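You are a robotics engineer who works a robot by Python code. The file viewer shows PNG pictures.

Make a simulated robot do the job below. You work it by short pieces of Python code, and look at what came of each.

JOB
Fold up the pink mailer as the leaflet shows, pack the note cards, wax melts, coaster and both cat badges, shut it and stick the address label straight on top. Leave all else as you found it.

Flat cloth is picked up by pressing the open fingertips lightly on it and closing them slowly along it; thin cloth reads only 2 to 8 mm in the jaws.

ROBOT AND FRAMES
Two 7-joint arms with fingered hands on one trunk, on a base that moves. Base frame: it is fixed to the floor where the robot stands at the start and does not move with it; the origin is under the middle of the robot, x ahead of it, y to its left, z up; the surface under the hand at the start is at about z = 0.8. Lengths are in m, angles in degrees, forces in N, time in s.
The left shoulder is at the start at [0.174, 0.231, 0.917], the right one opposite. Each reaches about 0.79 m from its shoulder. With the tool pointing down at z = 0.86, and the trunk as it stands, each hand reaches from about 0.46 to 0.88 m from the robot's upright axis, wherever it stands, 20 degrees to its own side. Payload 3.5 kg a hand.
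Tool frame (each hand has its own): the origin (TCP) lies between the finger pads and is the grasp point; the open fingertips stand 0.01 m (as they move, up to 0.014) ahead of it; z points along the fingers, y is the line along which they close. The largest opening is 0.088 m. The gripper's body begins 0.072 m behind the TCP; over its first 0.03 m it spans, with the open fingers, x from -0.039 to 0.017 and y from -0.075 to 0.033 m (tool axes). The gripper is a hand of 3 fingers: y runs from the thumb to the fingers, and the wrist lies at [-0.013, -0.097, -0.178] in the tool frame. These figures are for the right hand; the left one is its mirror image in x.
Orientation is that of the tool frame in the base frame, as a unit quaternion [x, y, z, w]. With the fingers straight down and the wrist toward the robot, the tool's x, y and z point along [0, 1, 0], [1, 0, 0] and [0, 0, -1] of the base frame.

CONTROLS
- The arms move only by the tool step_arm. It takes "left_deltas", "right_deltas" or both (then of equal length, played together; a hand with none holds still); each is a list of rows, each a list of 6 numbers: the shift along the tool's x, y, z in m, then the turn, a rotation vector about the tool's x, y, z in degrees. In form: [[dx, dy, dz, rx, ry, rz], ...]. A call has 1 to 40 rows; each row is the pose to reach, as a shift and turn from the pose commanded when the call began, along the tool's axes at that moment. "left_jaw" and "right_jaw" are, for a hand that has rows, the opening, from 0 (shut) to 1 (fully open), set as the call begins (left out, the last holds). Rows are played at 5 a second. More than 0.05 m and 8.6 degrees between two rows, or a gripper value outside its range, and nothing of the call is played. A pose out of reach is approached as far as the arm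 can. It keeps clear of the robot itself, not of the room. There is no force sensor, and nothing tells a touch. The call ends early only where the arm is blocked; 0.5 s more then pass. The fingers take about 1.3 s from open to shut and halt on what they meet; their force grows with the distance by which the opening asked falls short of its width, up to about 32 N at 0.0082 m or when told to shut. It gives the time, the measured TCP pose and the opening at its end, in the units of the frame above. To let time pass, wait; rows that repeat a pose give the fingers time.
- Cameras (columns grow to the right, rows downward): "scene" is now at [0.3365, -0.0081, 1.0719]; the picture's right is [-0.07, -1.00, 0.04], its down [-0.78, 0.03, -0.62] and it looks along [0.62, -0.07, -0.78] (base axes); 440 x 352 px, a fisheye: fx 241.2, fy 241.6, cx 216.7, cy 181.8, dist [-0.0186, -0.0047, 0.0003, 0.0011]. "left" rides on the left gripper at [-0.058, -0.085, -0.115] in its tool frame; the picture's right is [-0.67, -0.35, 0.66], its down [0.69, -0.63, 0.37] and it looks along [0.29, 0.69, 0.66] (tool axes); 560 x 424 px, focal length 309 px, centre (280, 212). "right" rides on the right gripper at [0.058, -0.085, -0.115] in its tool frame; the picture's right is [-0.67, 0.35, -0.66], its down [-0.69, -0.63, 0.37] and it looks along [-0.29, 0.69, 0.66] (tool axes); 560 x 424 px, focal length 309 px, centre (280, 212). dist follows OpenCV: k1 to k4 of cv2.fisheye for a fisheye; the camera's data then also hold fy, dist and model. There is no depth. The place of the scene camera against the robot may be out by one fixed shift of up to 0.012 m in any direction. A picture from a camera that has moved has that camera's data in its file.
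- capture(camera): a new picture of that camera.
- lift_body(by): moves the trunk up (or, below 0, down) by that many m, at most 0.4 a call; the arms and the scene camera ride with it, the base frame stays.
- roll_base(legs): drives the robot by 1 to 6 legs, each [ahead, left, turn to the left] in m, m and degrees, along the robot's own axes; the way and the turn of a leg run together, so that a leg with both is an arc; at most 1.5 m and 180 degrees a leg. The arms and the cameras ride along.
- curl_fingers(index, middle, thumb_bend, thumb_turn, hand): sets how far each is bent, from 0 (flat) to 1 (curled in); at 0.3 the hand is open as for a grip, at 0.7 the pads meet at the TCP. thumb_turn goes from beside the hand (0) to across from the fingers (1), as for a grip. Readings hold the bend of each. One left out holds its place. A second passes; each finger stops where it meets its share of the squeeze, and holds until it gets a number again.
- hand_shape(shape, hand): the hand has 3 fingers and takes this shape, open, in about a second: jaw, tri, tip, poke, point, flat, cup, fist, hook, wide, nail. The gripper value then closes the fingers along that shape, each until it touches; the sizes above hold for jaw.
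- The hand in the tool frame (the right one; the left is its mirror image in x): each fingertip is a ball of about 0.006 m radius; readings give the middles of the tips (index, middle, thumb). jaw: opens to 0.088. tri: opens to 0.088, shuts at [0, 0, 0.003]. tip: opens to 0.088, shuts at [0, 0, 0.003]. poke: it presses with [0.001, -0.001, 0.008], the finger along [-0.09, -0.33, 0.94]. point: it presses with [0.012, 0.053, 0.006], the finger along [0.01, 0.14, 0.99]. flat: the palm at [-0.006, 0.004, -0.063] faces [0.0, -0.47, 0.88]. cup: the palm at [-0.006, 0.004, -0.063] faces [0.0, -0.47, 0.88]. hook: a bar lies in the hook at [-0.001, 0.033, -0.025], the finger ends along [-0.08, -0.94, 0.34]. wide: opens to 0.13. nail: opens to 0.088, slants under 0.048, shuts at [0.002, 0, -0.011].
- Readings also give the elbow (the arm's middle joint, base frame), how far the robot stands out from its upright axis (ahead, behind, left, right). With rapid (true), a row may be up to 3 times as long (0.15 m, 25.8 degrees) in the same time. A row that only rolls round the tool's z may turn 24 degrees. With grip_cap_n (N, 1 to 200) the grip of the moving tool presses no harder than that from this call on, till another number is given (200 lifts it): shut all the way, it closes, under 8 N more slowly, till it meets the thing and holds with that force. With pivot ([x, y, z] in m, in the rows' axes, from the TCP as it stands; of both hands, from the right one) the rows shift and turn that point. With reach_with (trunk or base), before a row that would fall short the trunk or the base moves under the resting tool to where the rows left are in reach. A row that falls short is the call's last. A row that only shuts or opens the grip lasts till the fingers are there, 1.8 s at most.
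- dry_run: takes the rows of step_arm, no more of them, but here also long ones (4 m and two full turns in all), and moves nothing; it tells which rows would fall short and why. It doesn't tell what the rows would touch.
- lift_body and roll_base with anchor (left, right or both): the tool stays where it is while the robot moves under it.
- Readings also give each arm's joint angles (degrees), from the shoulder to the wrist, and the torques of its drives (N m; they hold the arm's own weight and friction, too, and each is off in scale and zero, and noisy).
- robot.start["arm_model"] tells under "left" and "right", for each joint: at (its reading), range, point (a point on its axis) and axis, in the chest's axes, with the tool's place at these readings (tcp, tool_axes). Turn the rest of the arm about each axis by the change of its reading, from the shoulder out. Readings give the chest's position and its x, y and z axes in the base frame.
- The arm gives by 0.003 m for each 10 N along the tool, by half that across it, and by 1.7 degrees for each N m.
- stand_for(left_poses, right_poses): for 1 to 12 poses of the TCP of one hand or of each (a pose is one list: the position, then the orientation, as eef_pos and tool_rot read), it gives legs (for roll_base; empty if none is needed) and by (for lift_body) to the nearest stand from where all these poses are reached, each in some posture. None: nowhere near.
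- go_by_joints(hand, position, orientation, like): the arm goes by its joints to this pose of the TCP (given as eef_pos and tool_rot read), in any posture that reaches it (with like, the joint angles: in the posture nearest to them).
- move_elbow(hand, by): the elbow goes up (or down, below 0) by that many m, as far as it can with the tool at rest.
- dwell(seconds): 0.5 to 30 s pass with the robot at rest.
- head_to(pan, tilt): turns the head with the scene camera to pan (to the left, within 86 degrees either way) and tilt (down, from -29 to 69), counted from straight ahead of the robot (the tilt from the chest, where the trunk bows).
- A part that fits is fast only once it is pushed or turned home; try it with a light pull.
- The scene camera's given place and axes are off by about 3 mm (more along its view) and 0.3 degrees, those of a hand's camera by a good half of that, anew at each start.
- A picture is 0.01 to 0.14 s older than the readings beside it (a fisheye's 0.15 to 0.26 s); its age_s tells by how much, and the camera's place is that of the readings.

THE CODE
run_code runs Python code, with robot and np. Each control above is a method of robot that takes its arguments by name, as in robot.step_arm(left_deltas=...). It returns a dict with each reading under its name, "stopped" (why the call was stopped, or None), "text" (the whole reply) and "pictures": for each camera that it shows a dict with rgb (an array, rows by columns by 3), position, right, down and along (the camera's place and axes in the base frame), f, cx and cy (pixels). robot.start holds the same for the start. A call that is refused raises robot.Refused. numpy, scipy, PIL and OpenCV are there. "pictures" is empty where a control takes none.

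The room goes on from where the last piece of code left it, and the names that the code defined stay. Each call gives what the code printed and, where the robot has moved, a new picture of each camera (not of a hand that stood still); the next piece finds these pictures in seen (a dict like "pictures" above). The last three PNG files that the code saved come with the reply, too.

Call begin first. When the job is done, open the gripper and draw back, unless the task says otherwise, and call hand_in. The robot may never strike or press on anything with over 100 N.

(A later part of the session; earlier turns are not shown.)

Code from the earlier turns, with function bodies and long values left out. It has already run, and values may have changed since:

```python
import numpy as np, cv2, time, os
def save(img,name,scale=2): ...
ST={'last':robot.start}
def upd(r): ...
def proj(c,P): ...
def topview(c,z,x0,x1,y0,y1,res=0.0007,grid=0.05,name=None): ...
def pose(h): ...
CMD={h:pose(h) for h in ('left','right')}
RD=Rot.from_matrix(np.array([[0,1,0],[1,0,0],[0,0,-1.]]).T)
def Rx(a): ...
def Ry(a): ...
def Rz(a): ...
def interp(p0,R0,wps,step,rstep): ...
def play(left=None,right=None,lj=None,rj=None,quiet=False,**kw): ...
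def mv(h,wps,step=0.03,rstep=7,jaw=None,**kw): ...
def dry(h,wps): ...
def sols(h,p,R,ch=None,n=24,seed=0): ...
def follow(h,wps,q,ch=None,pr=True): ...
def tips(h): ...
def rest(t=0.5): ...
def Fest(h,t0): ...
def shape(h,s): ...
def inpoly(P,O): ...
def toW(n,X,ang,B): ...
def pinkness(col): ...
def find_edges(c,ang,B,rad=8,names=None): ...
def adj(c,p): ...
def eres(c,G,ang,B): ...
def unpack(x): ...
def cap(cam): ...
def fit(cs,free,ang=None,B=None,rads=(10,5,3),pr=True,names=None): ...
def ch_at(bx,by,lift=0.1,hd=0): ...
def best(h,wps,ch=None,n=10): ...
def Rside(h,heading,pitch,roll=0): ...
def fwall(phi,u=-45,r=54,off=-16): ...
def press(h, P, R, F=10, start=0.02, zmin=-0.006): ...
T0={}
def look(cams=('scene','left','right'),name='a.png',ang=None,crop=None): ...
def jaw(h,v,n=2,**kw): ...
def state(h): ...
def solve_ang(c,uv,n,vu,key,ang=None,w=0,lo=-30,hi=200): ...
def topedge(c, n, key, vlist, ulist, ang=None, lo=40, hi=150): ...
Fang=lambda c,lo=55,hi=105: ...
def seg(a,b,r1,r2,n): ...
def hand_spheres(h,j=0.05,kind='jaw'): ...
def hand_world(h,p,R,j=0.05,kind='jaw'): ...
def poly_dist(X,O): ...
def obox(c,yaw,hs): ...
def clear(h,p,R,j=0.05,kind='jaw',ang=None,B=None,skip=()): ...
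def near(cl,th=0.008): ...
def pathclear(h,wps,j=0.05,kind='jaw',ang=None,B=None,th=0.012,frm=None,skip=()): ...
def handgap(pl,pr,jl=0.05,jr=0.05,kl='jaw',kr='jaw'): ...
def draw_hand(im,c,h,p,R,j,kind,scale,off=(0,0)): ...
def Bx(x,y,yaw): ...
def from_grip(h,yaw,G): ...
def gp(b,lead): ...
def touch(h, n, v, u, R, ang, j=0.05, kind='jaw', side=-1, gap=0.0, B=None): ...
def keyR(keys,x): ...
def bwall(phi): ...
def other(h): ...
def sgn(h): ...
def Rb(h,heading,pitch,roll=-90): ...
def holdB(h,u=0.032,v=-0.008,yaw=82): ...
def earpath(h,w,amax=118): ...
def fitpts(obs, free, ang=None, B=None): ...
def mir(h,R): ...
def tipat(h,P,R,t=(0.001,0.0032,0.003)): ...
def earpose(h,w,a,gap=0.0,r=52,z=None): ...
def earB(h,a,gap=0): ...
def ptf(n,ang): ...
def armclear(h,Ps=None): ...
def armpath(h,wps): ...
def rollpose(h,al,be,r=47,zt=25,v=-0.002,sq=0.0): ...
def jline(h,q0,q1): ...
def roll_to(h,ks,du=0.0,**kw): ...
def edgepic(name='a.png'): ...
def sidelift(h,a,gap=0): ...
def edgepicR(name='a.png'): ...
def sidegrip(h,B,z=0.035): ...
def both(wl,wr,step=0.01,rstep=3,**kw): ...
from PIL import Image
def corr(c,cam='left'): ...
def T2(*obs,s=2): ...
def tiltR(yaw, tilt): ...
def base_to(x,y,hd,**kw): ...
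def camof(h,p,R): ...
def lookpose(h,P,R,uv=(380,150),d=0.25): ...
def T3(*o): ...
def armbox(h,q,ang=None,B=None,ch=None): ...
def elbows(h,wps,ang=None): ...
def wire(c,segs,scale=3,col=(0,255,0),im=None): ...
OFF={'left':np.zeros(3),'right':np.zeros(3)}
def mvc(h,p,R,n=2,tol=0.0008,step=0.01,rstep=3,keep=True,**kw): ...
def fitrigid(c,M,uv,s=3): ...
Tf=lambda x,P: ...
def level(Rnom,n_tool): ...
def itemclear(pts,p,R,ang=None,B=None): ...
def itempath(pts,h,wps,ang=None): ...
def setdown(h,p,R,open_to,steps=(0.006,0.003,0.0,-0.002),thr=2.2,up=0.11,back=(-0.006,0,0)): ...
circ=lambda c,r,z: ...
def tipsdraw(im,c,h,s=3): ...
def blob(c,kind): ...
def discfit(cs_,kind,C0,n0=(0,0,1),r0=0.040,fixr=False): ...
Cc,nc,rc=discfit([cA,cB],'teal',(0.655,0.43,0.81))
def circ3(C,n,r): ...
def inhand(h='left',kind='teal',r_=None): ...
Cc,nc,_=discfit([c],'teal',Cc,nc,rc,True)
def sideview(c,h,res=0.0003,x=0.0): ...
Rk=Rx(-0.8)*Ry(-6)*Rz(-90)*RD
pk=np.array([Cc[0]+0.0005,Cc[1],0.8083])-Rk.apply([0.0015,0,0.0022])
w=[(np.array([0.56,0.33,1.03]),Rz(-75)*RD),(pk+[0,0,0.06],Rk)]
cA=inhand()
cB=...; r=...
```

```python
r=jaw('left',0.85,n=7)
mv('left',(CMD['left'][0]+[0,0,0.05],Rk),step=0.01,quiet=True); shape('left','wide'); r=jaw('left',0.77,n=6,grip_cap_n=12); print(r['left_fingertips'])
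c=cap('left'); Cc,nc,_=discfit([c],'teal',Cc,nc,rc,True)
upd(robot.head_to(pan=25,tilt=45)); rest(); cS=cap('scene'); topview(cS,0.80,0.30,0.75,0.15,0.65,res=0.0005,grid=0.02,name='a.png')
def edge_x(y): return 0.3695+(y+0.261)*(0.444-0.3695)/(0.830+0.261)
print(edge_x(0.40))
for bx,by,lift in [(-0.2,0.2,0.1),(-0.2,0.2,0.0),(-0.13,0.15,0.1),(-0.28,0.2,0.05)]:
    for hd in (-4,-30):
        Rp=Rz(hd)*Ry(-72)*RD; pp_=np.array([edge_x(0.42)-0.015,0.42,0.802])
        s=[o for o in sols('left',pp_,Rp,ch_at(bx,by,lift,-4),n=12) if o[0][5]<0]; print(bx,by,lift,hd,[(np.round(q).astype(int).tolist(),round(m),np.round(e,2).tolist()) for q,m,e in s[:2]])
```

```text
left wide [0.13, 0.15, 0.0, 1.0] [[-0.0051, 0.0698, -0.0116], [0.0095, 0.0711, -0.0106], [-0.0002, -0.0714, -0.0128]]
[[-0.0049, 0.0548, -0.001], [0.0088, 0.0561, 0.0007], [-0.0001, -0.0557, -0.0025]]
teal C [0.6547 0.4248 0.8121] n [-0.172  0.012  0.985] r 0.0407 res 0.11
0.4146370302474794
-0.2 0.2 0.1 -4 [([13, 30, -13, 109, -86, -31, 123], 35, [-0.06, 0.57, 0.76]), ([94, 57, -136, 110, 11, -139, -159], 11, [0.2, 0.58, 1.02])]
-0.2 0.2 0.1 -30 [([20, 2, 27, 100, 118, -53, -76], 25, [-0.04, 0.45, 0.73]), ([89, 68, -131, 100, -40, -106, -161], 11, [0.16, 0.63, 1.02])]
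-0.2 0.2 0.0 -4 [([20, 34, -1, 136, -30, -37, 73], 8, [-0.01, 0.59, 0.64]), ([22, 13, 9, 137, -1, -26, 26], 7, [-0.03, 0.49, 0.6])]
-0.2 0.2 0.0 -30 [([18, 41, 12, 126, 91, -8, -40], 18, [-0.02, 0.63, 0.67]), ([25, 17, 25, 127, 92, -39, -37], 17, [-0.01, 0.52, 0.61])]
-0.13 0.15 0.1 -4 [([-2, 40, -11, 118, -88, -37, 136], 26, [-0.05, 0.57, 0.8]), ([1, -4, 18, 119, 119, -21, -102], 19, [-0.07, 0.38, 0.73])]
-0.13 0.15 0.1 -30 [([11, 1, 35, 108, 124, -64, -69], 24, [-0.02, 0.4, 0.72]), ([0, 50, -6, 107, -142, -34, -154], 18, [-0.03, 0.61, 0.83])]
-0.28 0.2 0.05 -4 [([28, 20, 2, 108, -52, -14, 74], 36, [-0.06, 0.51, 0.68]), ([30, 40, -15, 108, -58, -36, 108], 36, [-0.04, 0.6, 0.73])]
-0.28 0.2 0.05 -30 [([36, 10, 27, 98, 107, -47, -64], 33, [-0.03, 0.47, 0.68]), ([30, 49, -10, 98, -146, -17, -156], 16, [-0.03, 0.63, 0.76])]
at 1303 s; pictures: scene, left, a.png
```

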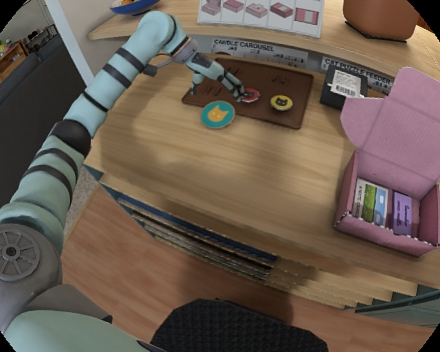

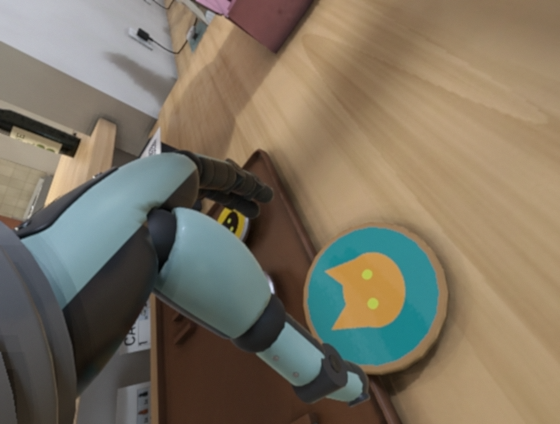

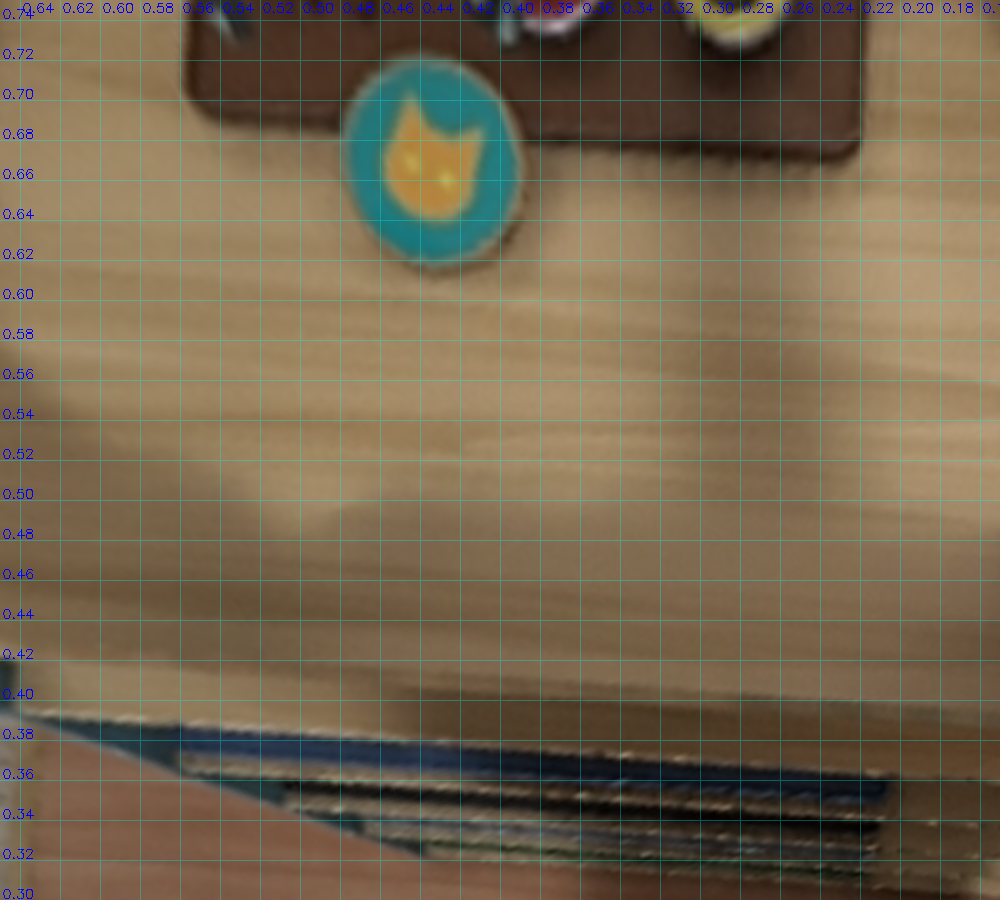

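```python
Rl=Rz(-90)*RD
w1=[(np.array([0.52,0.42,0.88]),Rl)]; w2=[(np.array([0.44,0.33,0.87]),Rl)]
elbows('left',w1+w2+[(np.array([0.425,0.32,0.812]),Rl)])
mv('left',w1,step=0.025); rest(); cA=cap('left'); print(ST['last']['left_elbow'])
mv('left',w2,step=0.025); rest(); cB=cap('left'); print(ST['last']['left_elbow'])
im=np.hstack([topview(c,0.80,0.34,0.50,0.10,0.44,res=0.0004,grid=0.02) for c in (cA,cB)]); Image.fromarray(im).save('a.png')
```

```text
left elbow zmin 0.919 end [0.31 0.66 0.92] margin 11 err 0.000 [ 40.  62. -27. 133. 109. -85.   3.] ('table', 97) ('wL', 253)
left at [0.5206 0.4238 0.8784] err mm [ 0.6  3.8 -1.6] deg 0.1 open 0.1011
[0.3135, 0.687, 0.9689]
left at [0.4413 0.331  0.8694] err mm [ 1.3  1.  -0.6] deg 0.0 open 0.1011
[0.3295, 0.6674, 0.951]
at 1307 s; pictures: scene, left, a.png
```

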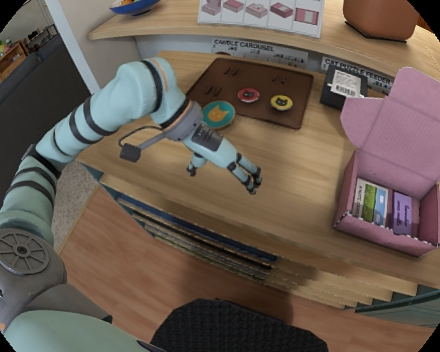

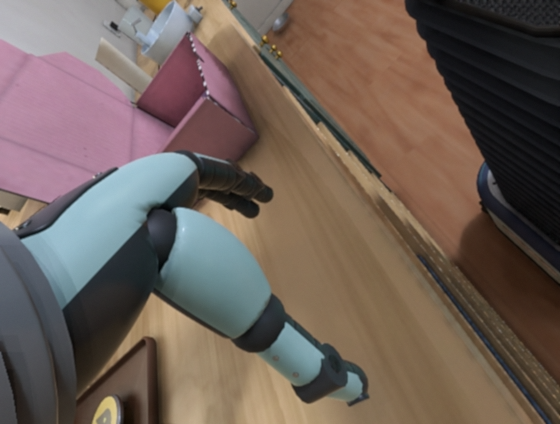

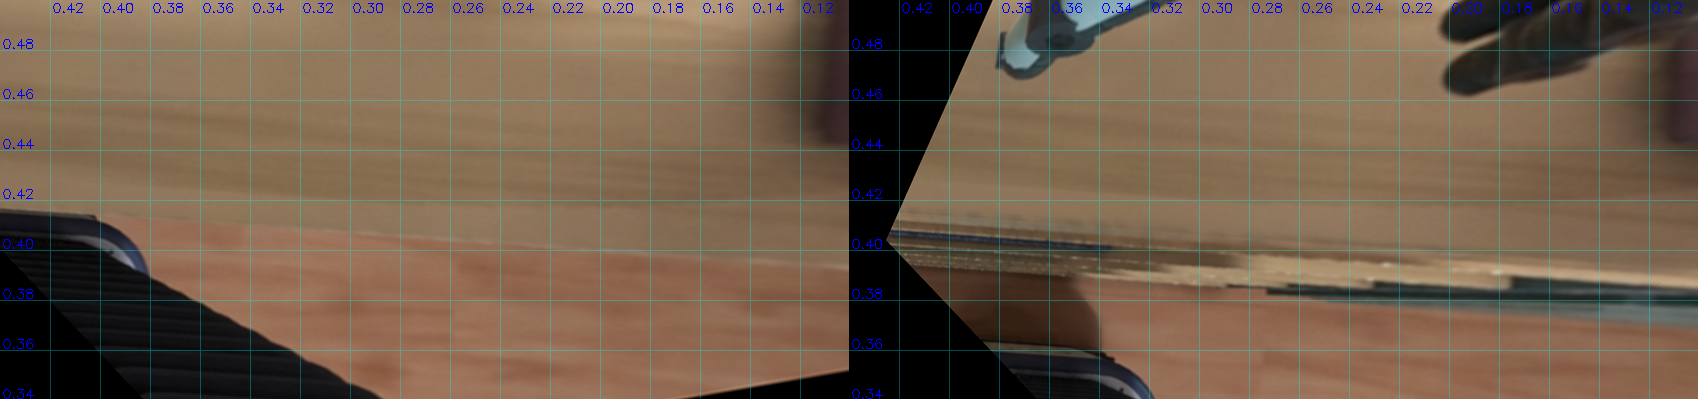

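```python
edge_x=lambda y:0.3685+(y+0.261)*0.0683
Rk=Rx(-0.8)*Ry(-9)*Rz(-90)*RD
pk=np.array([Cc[0]+0.001,Cc[1],0.8078])-Rk.apply([0.0015,0,0.0022])
mv('left',[(np.array([0.55,0.42,0.88]),Rl),(pk+[0,0,0.05],Rk)],step=0.025,quiet=True)
OFF['left']=np.zeros(3); mvc('left',pk+[0,0,0.016],Rk,n=1); inhand()
mvc('left',pk+[0,0,0.004],Rk,n=1,step=0.004); T0['left']=ST['last']['left_joint torques']; inhand()
mvc('left',pk,Rk,n=2,step=0.004,tol=0.0012); print(np.round(tips('left'),4).tolist(),Fest('left',T0['left'])); cA=inhand()
r=jaw('left',0.45,n=8,grip_cap_n=5); print(r['left_opening'],r['left_fingertips'],r['left_bend'],Fest('left',T0['left'])); cA=inhand()
p0=CMD['left'][0].copy(); Rl2=Rx(-0.8)*Ry(1)*Rz(-90)*RD
ps=interp(p0,Rk,[(p0+[-0.001,0,0.004],Rk)],0.0015,3)+interp(p0+[-0.001,0,0.004],Rk,[(p0+[-0.035,0,0.005],Rk),(p0+[-0.07,-0.02,0.003],Rl2),(np.array([0.475,0.355,p0[2]+0.003]),Rl2)],0.018,5)
play(left=ps); r=rest(); print(r['left_fingertips'],tips('left')); cB=inhand(); save(cB['rgb'],'a.png',2)
```

```text
left at [0.654  0.4262 0.8252] err [ 0.2  1.4 -0.5] off [-0.7  1.   1.7] deg 0.4
teal C [0.6543 0.4238 0.8131] n [-0.176  0.016  0.984] r 0.0407 res 0.10
   in tool [-1.5  2.2 12.1] [-0.025  0.001 -1.   ] t 1312.7 open 0.1011
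left at [0.6533 0.4252 0.8153] err [-0.5  0.4  1.6] off [-1.8 -1.5  2. ] deg 0.4
teal C [0.6554 0.4235 0.8108] n [-0.17   0.027  0.985] r 0.0407 res 0.13
   in tool [1.4 1.7 4.8] [-0.019 -0.01  -1.   ] t 1315.3 open 0.1011
left at [0.6532 0.4246 0.8092] err [-0.6 -0.2 -0.5] off [-1.8 -1.5  2. ] deg 0.4
[[0.6479, 0.3698, 0.8103], [0.6617, 0.3685, 0.8107], [0.653, 0.4803, 0.8108]] [-0.4  0.1 -0.1]
teal C [0.6555 0.424  0.8112] n [-0.167  0.03   0.986] r 0.0407 res 0.13
   in tool [ 2.6  0.6 -1.6] [-0.015 -0.013 -1.   ] t 1316.2 open 0.1011
0.0868 [[-0.0061, 0.0485, 0.0019], [0.0104, 0.0472, 0.0034], [0.0004, -0.0507, 0.0009]] [0.3, 0.32, 0.28, 0.97] [ 0.3 -1.3  2.4]
teal C [0.6577 0.422  0.812 ] n [-0.168  0.025  0.985] r 0.0407 res 0.11
   in tool [ 5.4  2.1 -0.9] [-0.017 -0.011 -1.   ] t 1318.9 open 0.0868
left at [0.4756 0.3552 0.8151] err mm [0.6 0.2 0.4] deg 0.3 open 0.0862
[[-0.0051, 0.0486, 0.0021], [0.0094, 0.0476, 0.003], [0.0004, -0.0507, 0.0009]] [[0.4703 0.3066 0.814 ]
 [0.4848 0.3075 0.8128]
 [0.4762 0.4059 0.8135]]
teal C [0.4788 0.3555 0.8147] n [-0.062  0.023  0.998] r 0.0407 res 0.13
   in tool [ 3.2 -0.3  0.4] [-0.08  -0.006 -0.997] t 1323.0 open 0.0862
at 1323 s; pictures: scene, left, a.png
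```

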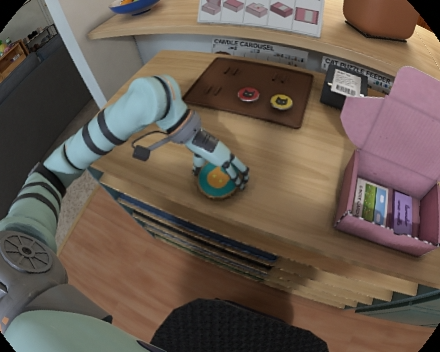

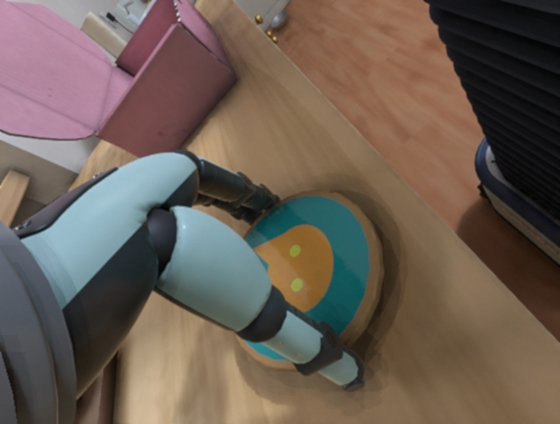

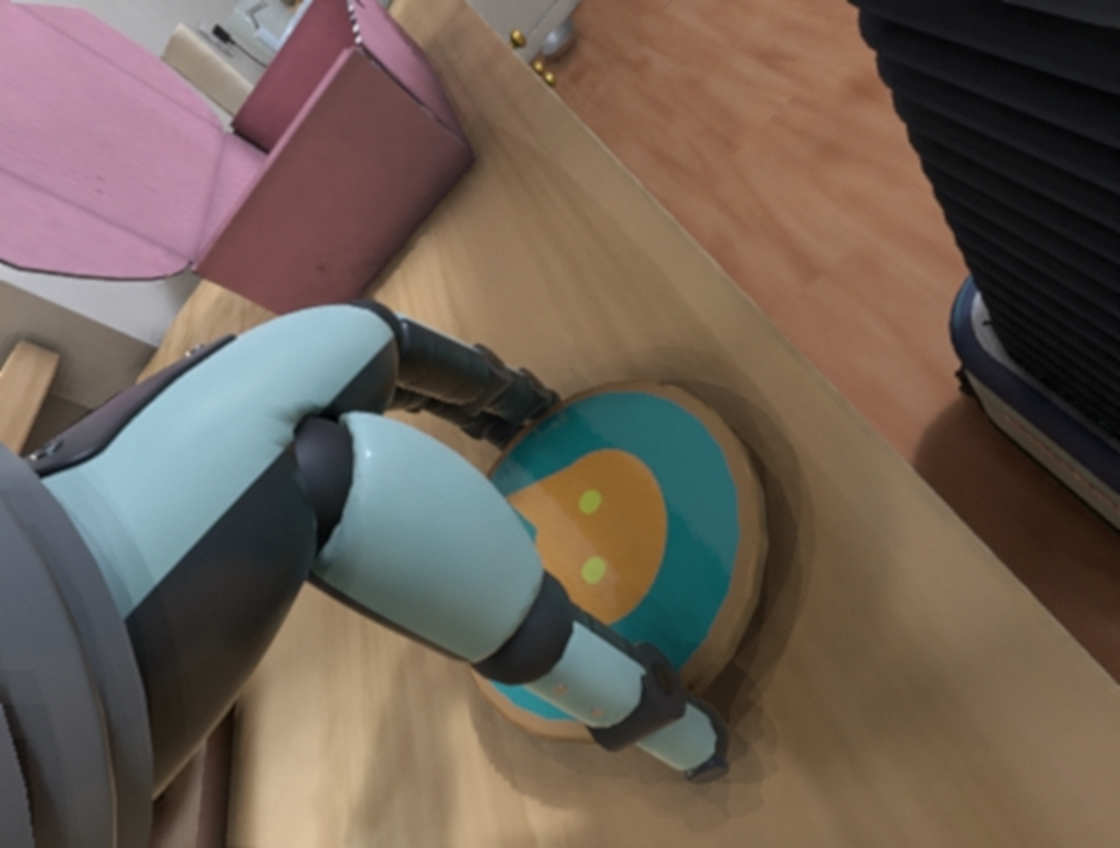

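```python
Rl3=Rx(-0.8)*Ry(5)*Rz(-90)*RD; z0=CMD['left'][0][2]
xt=edge_x(0.35)+0.0165-0.003
r=mv('left',[(np.array([0.445,0.35,z0-0.003]),Rl3),(np.array([xt,0.35,z0-0.005]),Rl3)],step=0.011,rstep=3)
r=jaw('left',0.80,n=5); inhand()
mv('left',(CMD['left'][0]+[0,0,0.06],Rl3),step=0.01,quiet=True); rest(); c=cap('left'); Cc,nc,_=discfit([c],'teal',(0.426,0.35,0.804),(0,0,1),rc,True)
print('centre inside edge',Cc[0]-edge_x(Cc[1])); topview(c,0.802,0.36,0.50,0.24,0.44,res=0.0002,grid=0.01,name='a.png')
```

```text
left at [0.4254 0.3517 0.8103] err mm [1.7 1.7 0.6] deg 0.3 open 0.0862
teal C [0.4285 0.3522 0.8044] n [0.014 0.012 1.   ] r 0.0407 res 0.11
   in tool [ 3.4 -0.6  5.2] [-0.078  0.002 -0.997] t 1326.8 open 0.1005
teal C [0.4291 0.3511 0.8022] n [0.005 0.005 1.   ] r 0.0407 res 0.12
centre inside edge 0.01877125694697135
at 1329 s; pictures: scene, left, a.png
```

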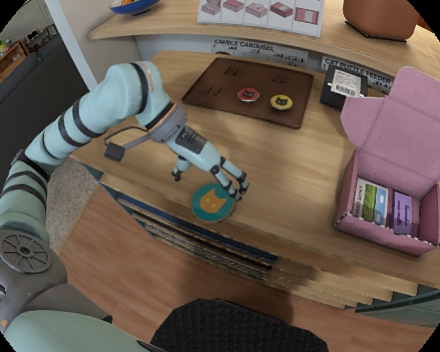

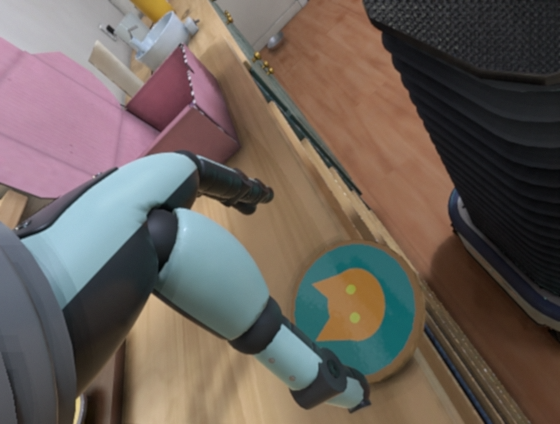

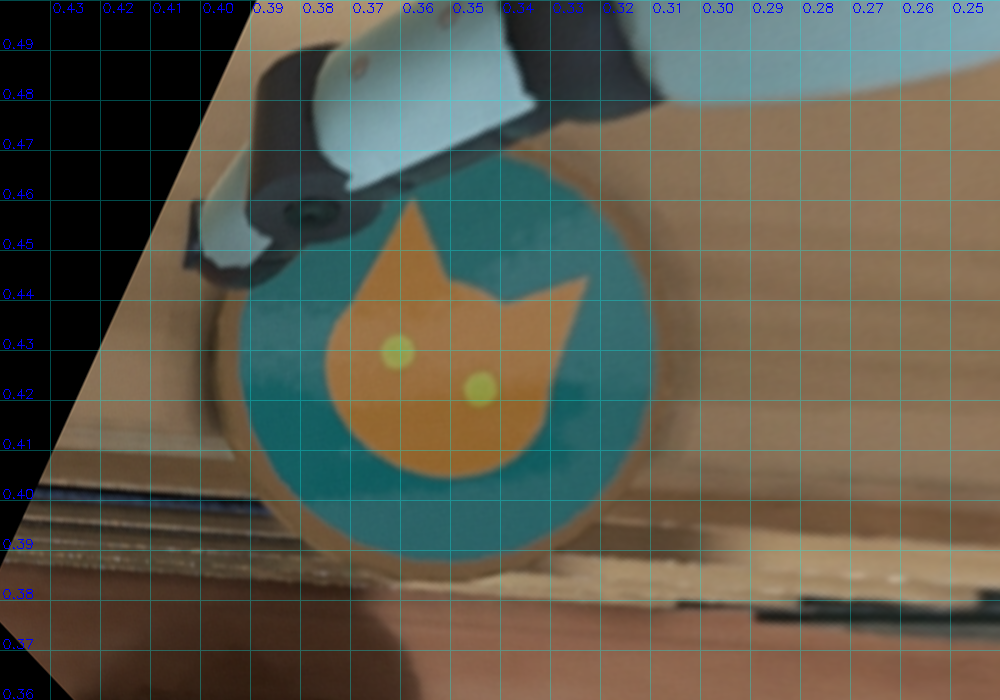

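```python
Cc=np.array([0.4288,0.3516,0.8038])
mv('left',[(np.array([0.50,0.38,0.94]),Rz(-70)*RD)],step=0.025,rstep=6)
base_to(-0.16,0.14,-4.0)
hd=-17; Rp=Rz(hd)*Ry(-76)*RD; dirp=Rz(hd).apply([1,0,0])
Pp=np.r_[(Cc-0.032*dirp)[:2],0.8018]; pp_=Pp-Rp.apply([0.001,0,0.003]); print(pp_,Pp[0]-edge_x(Pp[1]))
pre=pp_-dirp*0.06
w=[(np.array([0.31,0.37,0.92]),Rz(-50)*Ry(-35)*RD),(pre+[-0.01,0,0.05],Rz(-25)*Ry(-65)*RD),(pre,Rp)]
elbows('left',w+[(pp_,Rp)]); pathclear('left',w+[(pp_,Rp)],j=0.4,th=0.03); print(dry('left',w+[(pp_,Rp)]))
Q,mg,me=follow('left',[CMD['left']]+w+[(pp_,Rp)],ST['last']['left_joint angles']); print(np.round(Q[::3]))
```

```text
left at [0.5    0.3833 0.938 ] err mm [ 0.   3.3 -2. ] deg 0.2 open 0.1005
base [-0.1657, 0.1483, -3.9] L [0.289, 0.3186, 0.9388] R [0.1662, -0.3007, 1.0439] stands [0.486, 0.244, 0.578, 0.565]
[0.3951 0.3609 0.8025] -0.01278133978865914
left elbow zmin 0.743 end [-0.07  0.36  0.74] margin 11 err 0.000 [  10.   -5.   21.  105.  127.  -40. -101.] ('table', 156) ('SL', 342)
left n=33 thumbtip/table:15@32 middletip/table:19@32 indextip/table:20@32
every row is in reach
left fingertips at the last pose, as now bent (base frame): [[0.408, 0.353, 0.857], [0.411, 0.366, 0.861], [0.38, 0.366, 0.747]]
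left start [ 52.  76. -15. 124. 127. -89.  16.] end [  10.   -5.   21.  105.  127.  -40. -101.] margin 11 err 0.0000 minJ6 24 elbowz 0.74
[[  52.   76.  -15.  124.  127.  -89.   16.]
 [  23.   72.    8.  128.  115.  -71.    6.]
 [   8.   57.   20.  130.  106.  -58.   -5.]
 [  -2.   34.   16.  132.   88.  -36.  -25.]
 [  -3.    3.   17.  121.  117.  -35.  -82.]
 [  10.   -5.   21.  105.  127.  -40. -101.]]
at 1333 s; pictures: scene, right, left
```

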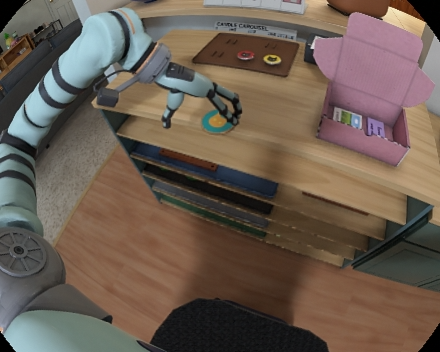

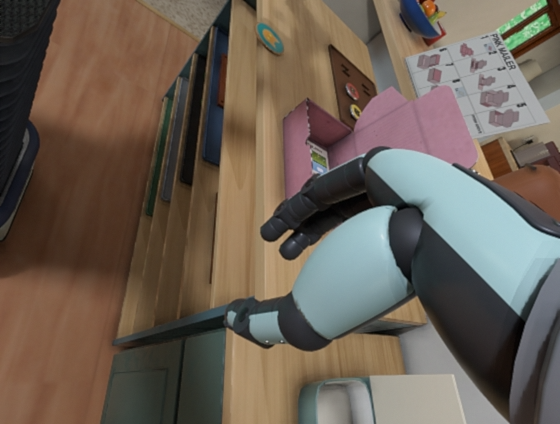

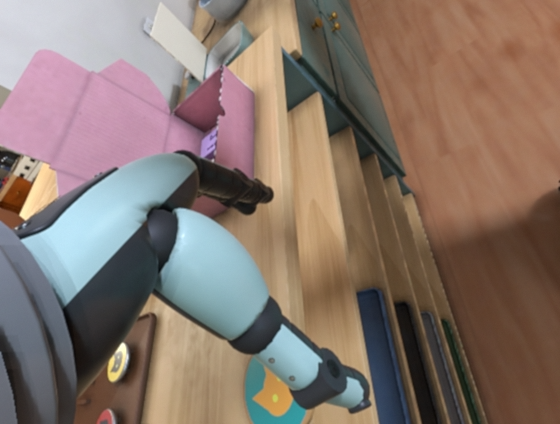

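```python
shape('left','jaw'); jaw('left',0.36,n=4,grip_cap_n=12)
r=mv('left',w,step=0.02,rstep=5); r=rest(); print(r['left_joint angles'],r['left_elbow'],r['left_fingertips'])
OFF['left']=np.zeros(3); mvc('left',pp_-dirp*0.035,Rp,n=1)
c=cap('left'); im=tipsdraw(wire(c,[circ3(Cc,np.array([0,0,1.]),0.044),circ3(Cc-[0,0,0.004],np.array([0,0,1.]),0.044),np.array([[edge_x(y),y,0.80] for y in (0.2,0.3,0.4,0.5)])]),c,'left'); Image.fromarray(im).save('a.png'); print(tips('left'))
cR=cap('right'); save(cR['rgb'][0:140,180:380],'b.png',6)
```

```text
left jaw [0.3, 0.3, 0.27, 0.97] [[-0.0044, 0.0498, 0.0017], [0.0094, 0.0499, 0.0029], [0.0002, -0.0507, 0.0007]]
left at [0.3378 0.3786 0.8018] err mm [ 0.1  0.2 -0.7] deg 0.4 open 0.0319
[-1.1, -5.1, 20.2, 113.2, 132.8, -42.9, -100.7] [-0.1201, 0.3665, 0.751] [[-0.0046, 0.0222, 0.0023], [0.0087, 0.0222, 0.003], [0.0003, -0.022, 0.0021]]
left at [0.3627 0.3709 0.8005] err [ 1.  -0.2 -2. ] off [-1.6 -0.1 -0.5] deg 0.4
[[0.3685 0.3642 0.8215]
 [0.3731 0.3767 0.8214]
 [0.3597 0.3723 0.7786]]
at 1346 s; pictures: scene, left, a.png, b.png
```

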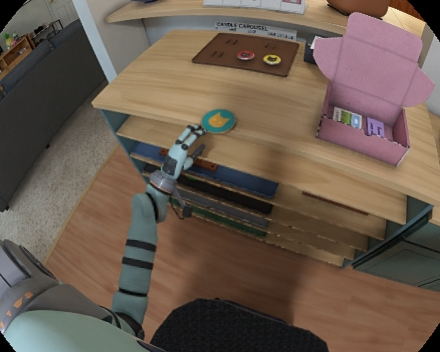

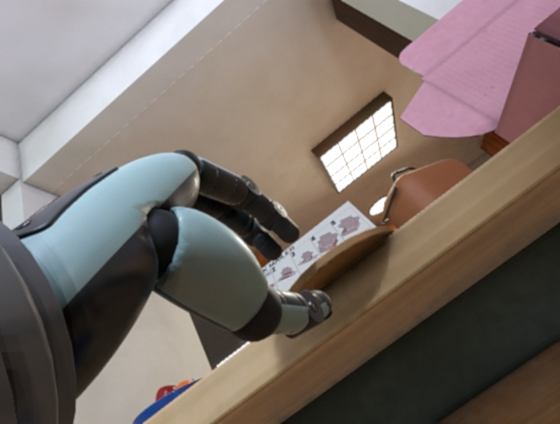

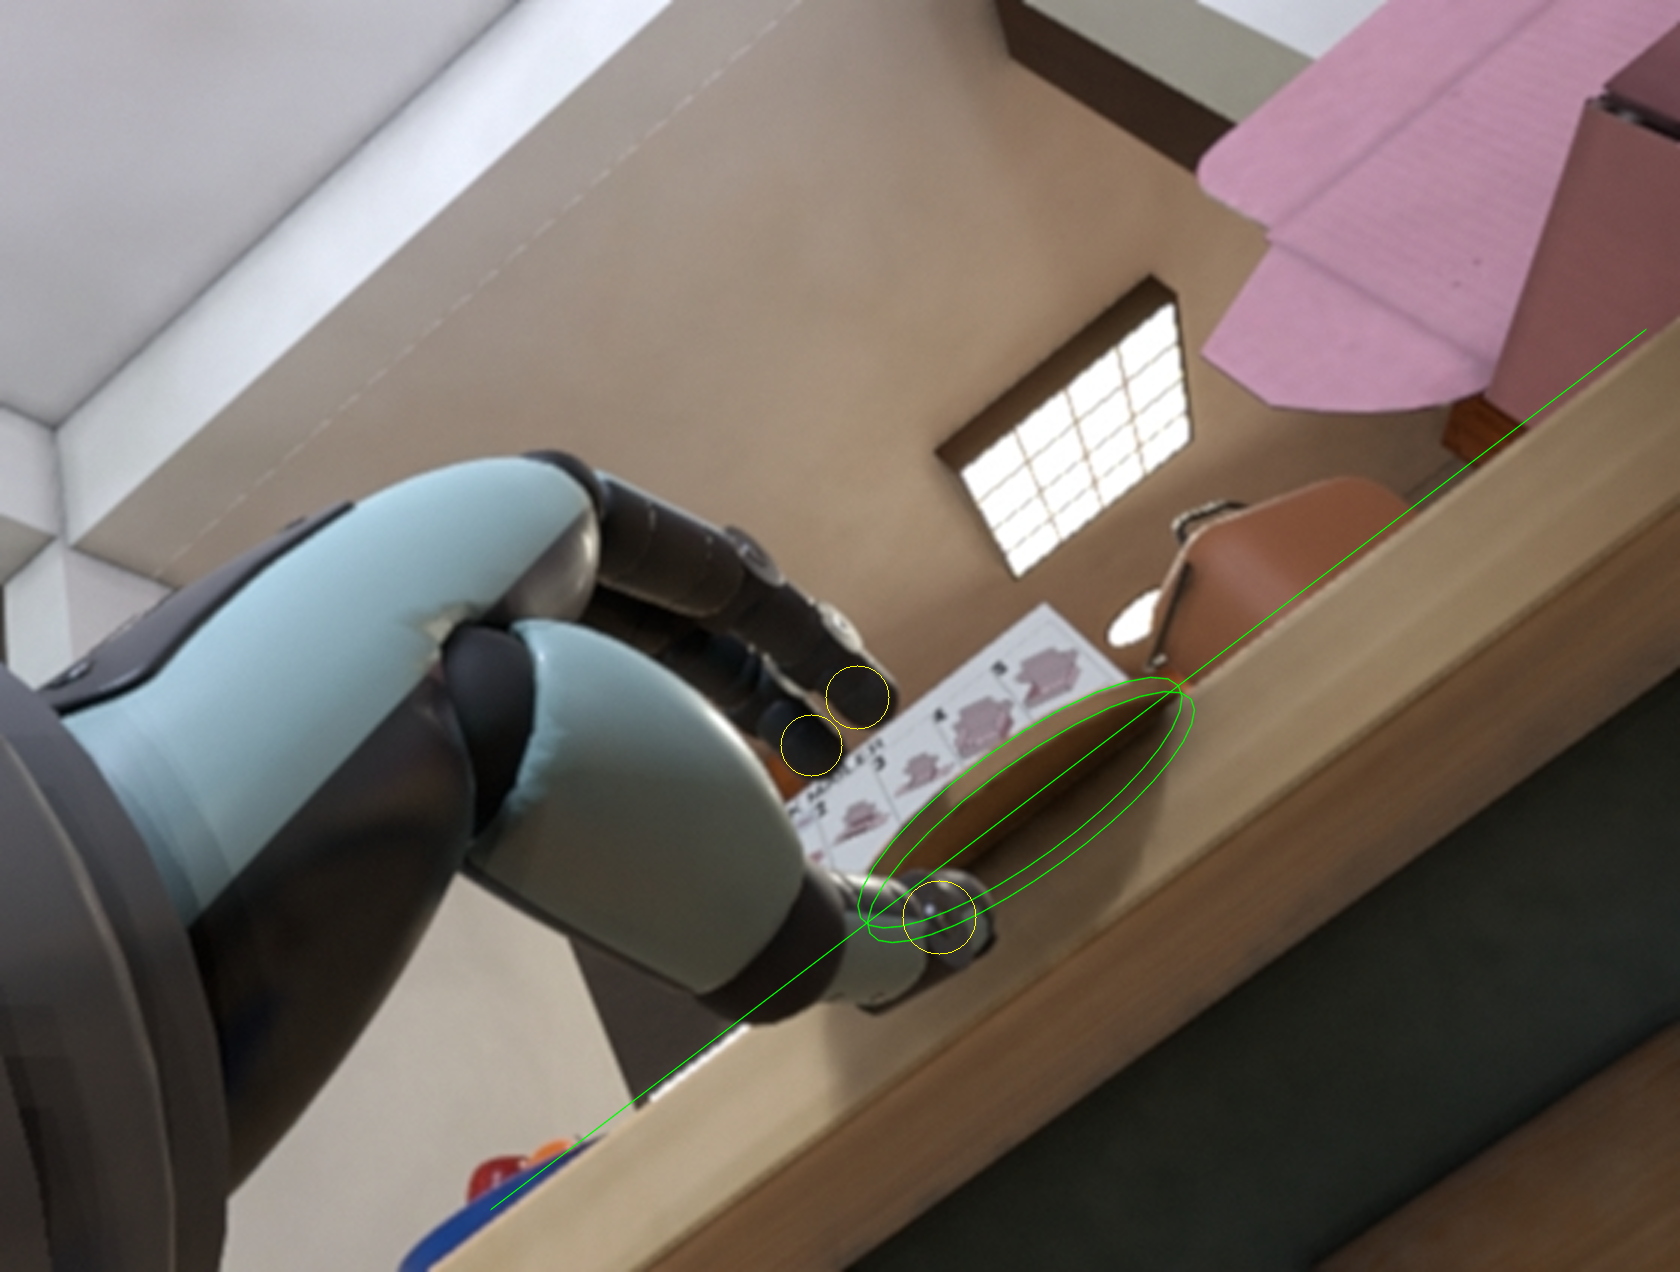

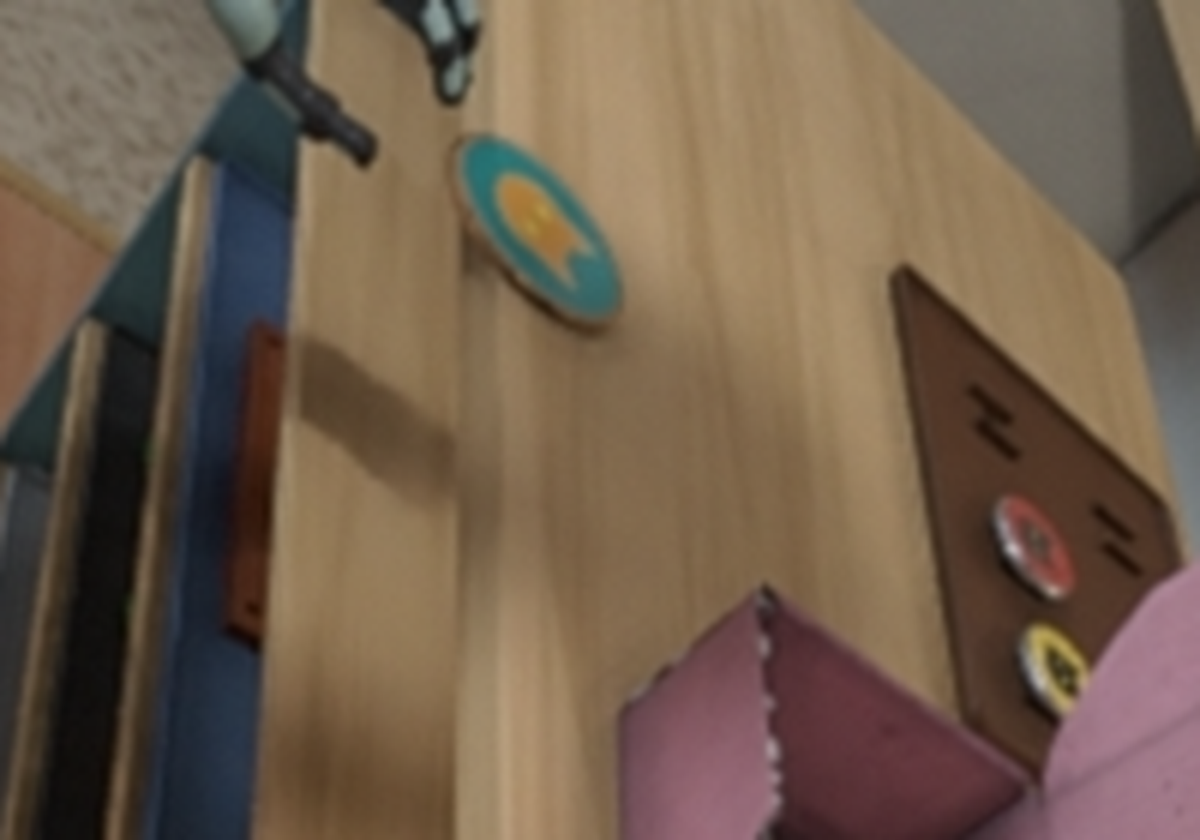

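```python
pp2=pp_+dirp*0.001+[0,0,-0.0005]
mvc('left',pp2,Rp,n=2,step=0.006,tol=0.0012); print(tips('left')); cA=cap('left')
r=jaw('left',0.0,n=8,grip_cap_n=12); print(r['left_opening'],r['left_fingertips'],tips('left')); cB=cap('left')
mv('left',(CMD['left'][0]+[0,0,0.012],Rp),step=0.003,quiet=True); r=rest(2); print(r['left_opening'],r['left_fingertips']); cC2=cap('left')
save(np.hstack([c['rgb'][120:400,180:480] for c in (cA,cB,cC2)]),'a.png',2.2)
cR=cap('right'); save(cR['rgb'][0:140,180:380],'b.png',6); cS=cap('scene'); discfit([cS,cR],'teal',Cc+[0,0,0.012],(0,0,1),rc,True)
```

```text
left at [0.3956 0.3605 0.802 ] err [-0.5 -0.1 -0. ] off [-1.6 -0.1 -0.5] deg 0.4
[[0.4014 0.3538 0.823 ]
 [0.406  0.3663 0.8229]
 [0.3926 0.3618 0.7801]]
0.0053 [[-0.0034, 0.0056, 0.0033], [0.0094, 0.0069, 0.0029], [0.0003, -0.0094, 0.0012]] [[0.3985 0.3564 0.8085]
 [0.4022 0.3686 0.81  ]
 [0.3943 0.3616 0.7945]]
0.0054 [[-0.0043, 0.0053, 0.0029], [0.008, 0.0061, 0.003], [0.0003, -0.0094, 0.0012]]
teal C [0.4223 0.3555 0.8168] n [ 0.156 -0.004  0.988] r 0.0407 res 0.53
at 1355 s; pictures: scene, left, a.png, b.png
```

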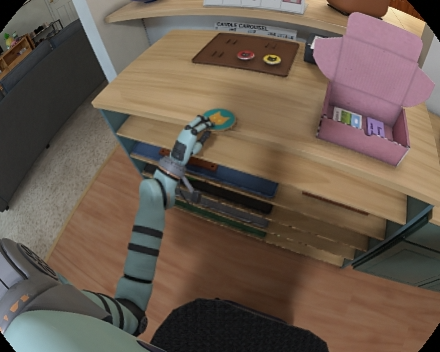

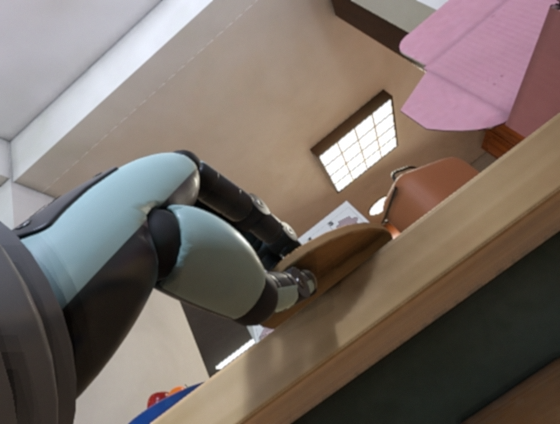

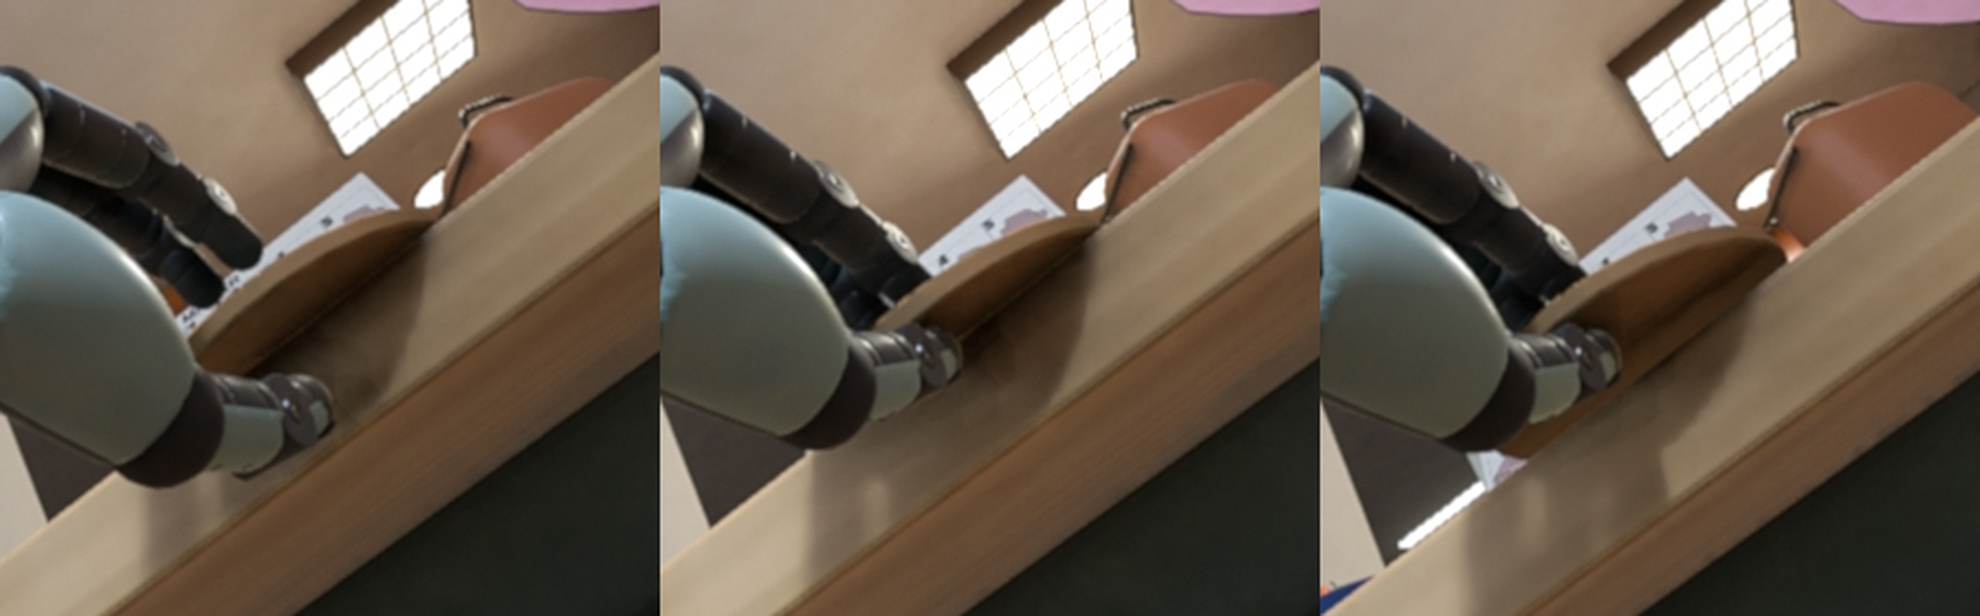

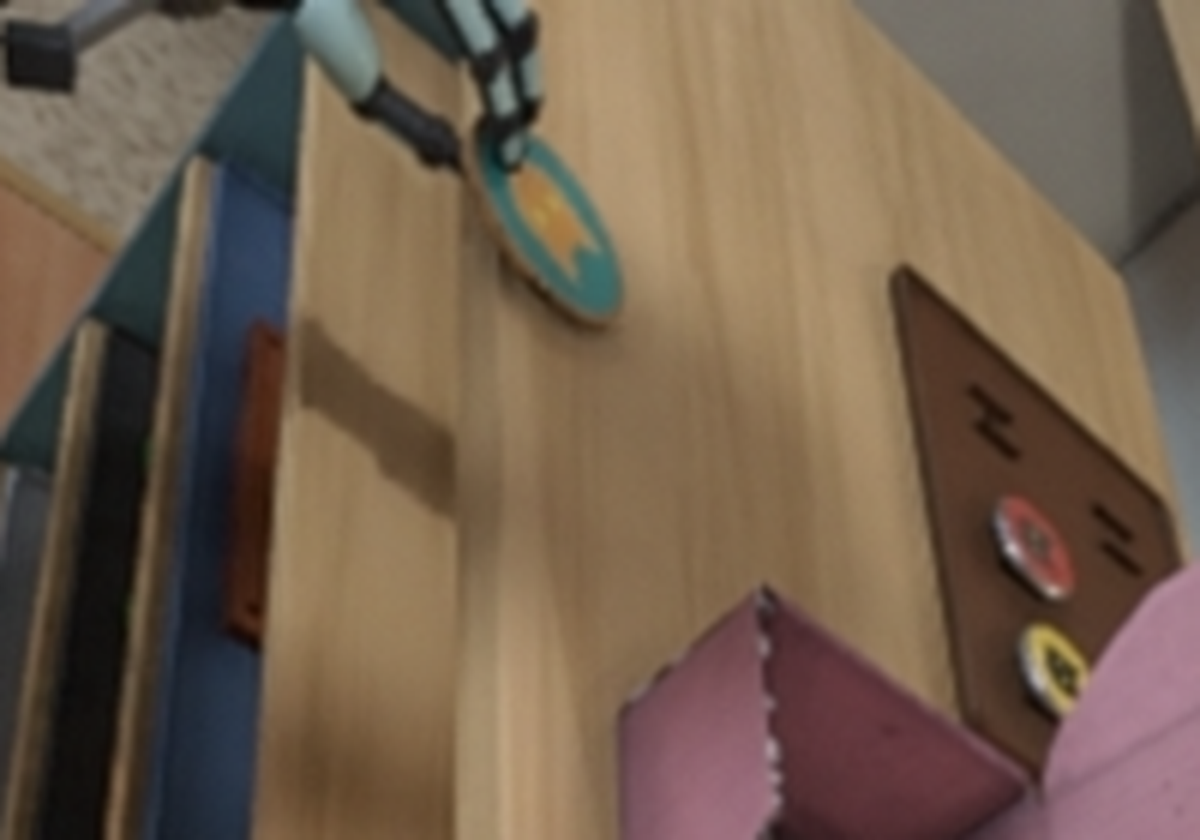

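```python
p0=CMD['left'][0].copy()
w=[(p0+[0.004,0,0.03],Rp),(p0+dirp*0.06+[0,0,0.05],Rz(-25)*Ry(-65)*RD)]
pathclear('left',w,j=0.05,th=0.03); elbows('left',w)
mv('left',w,step=0.008,rstep=3); upd(robot.head_to(pan=15,tilt=35)); r=rest(); 
def discsee():
    cS=cap('scene'); cR=cap('right'); cL=cap('left'); p,R=pose('left'); C,n,_=discfit([cS],'teal',p+R.apply([0,0.002,0.035]),R.apply([0,1,0]),rc,True)
    print('  tool',np.round(R.inv().apply(C-p)*1000,1),np.round(R.inv().apply(n),2),ST['last']['left_opening'],ST['last']['left_fingertips']); return cS,cL,cR
a=discsee(); rest(6); b=discsee(); save(np.hstack([a[1]['rgb'],b[1]['rgb']]),'a.png',1.7); u,v=proj(b[0],pose('left')[0]).astype(int); save(b[0]['rgb'][v-50:v+50,u-60:u+70],'s.png',7)
```

```text
left n=10 thumbtip/table:15@0 middletip/table:23@0 indextip/table:25@0 thumb/table:30@0
left elbow zmin 0.742 end [0.01 0.53 0.79] margin 20 err 0.000 [ 18.  32.  -2. 109.  71.  -8. -33.] ('table', 102) ('SL', 314)
left at [0.4528 0.3439 0.8657] err mm [0.9 1.  2.2] deg 0.5 open 0.0055
teal C [0.0832 0.1799 1.2266] n [ 0.383 -0.184  0.905] r 0.0407 res 0.00
  tool [-301.5  215.  -395.5] [ 0.  1. -0.] 0.0041 [[-0.0046, 0.0033, 0.0032], [0.0092, 0.0062, 0.003], [0.0003, -0.0098, 0.0021]]
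teal C [0.0518 0.1911 1.2422] n [ 0.383 -0.184  0.905] r 0.0407 res 0.00
  tool [-304.4  215.  -432.2] [ 0.  1. -0.] 0.0016 [[-0.0061, 0.0041, 0.0038], [0.0096, 0.0048, 0.0033], [0.0003, -0.0098, 0.0021]]
at 1365 s; pictures: scene, left, a.png, s.png
```

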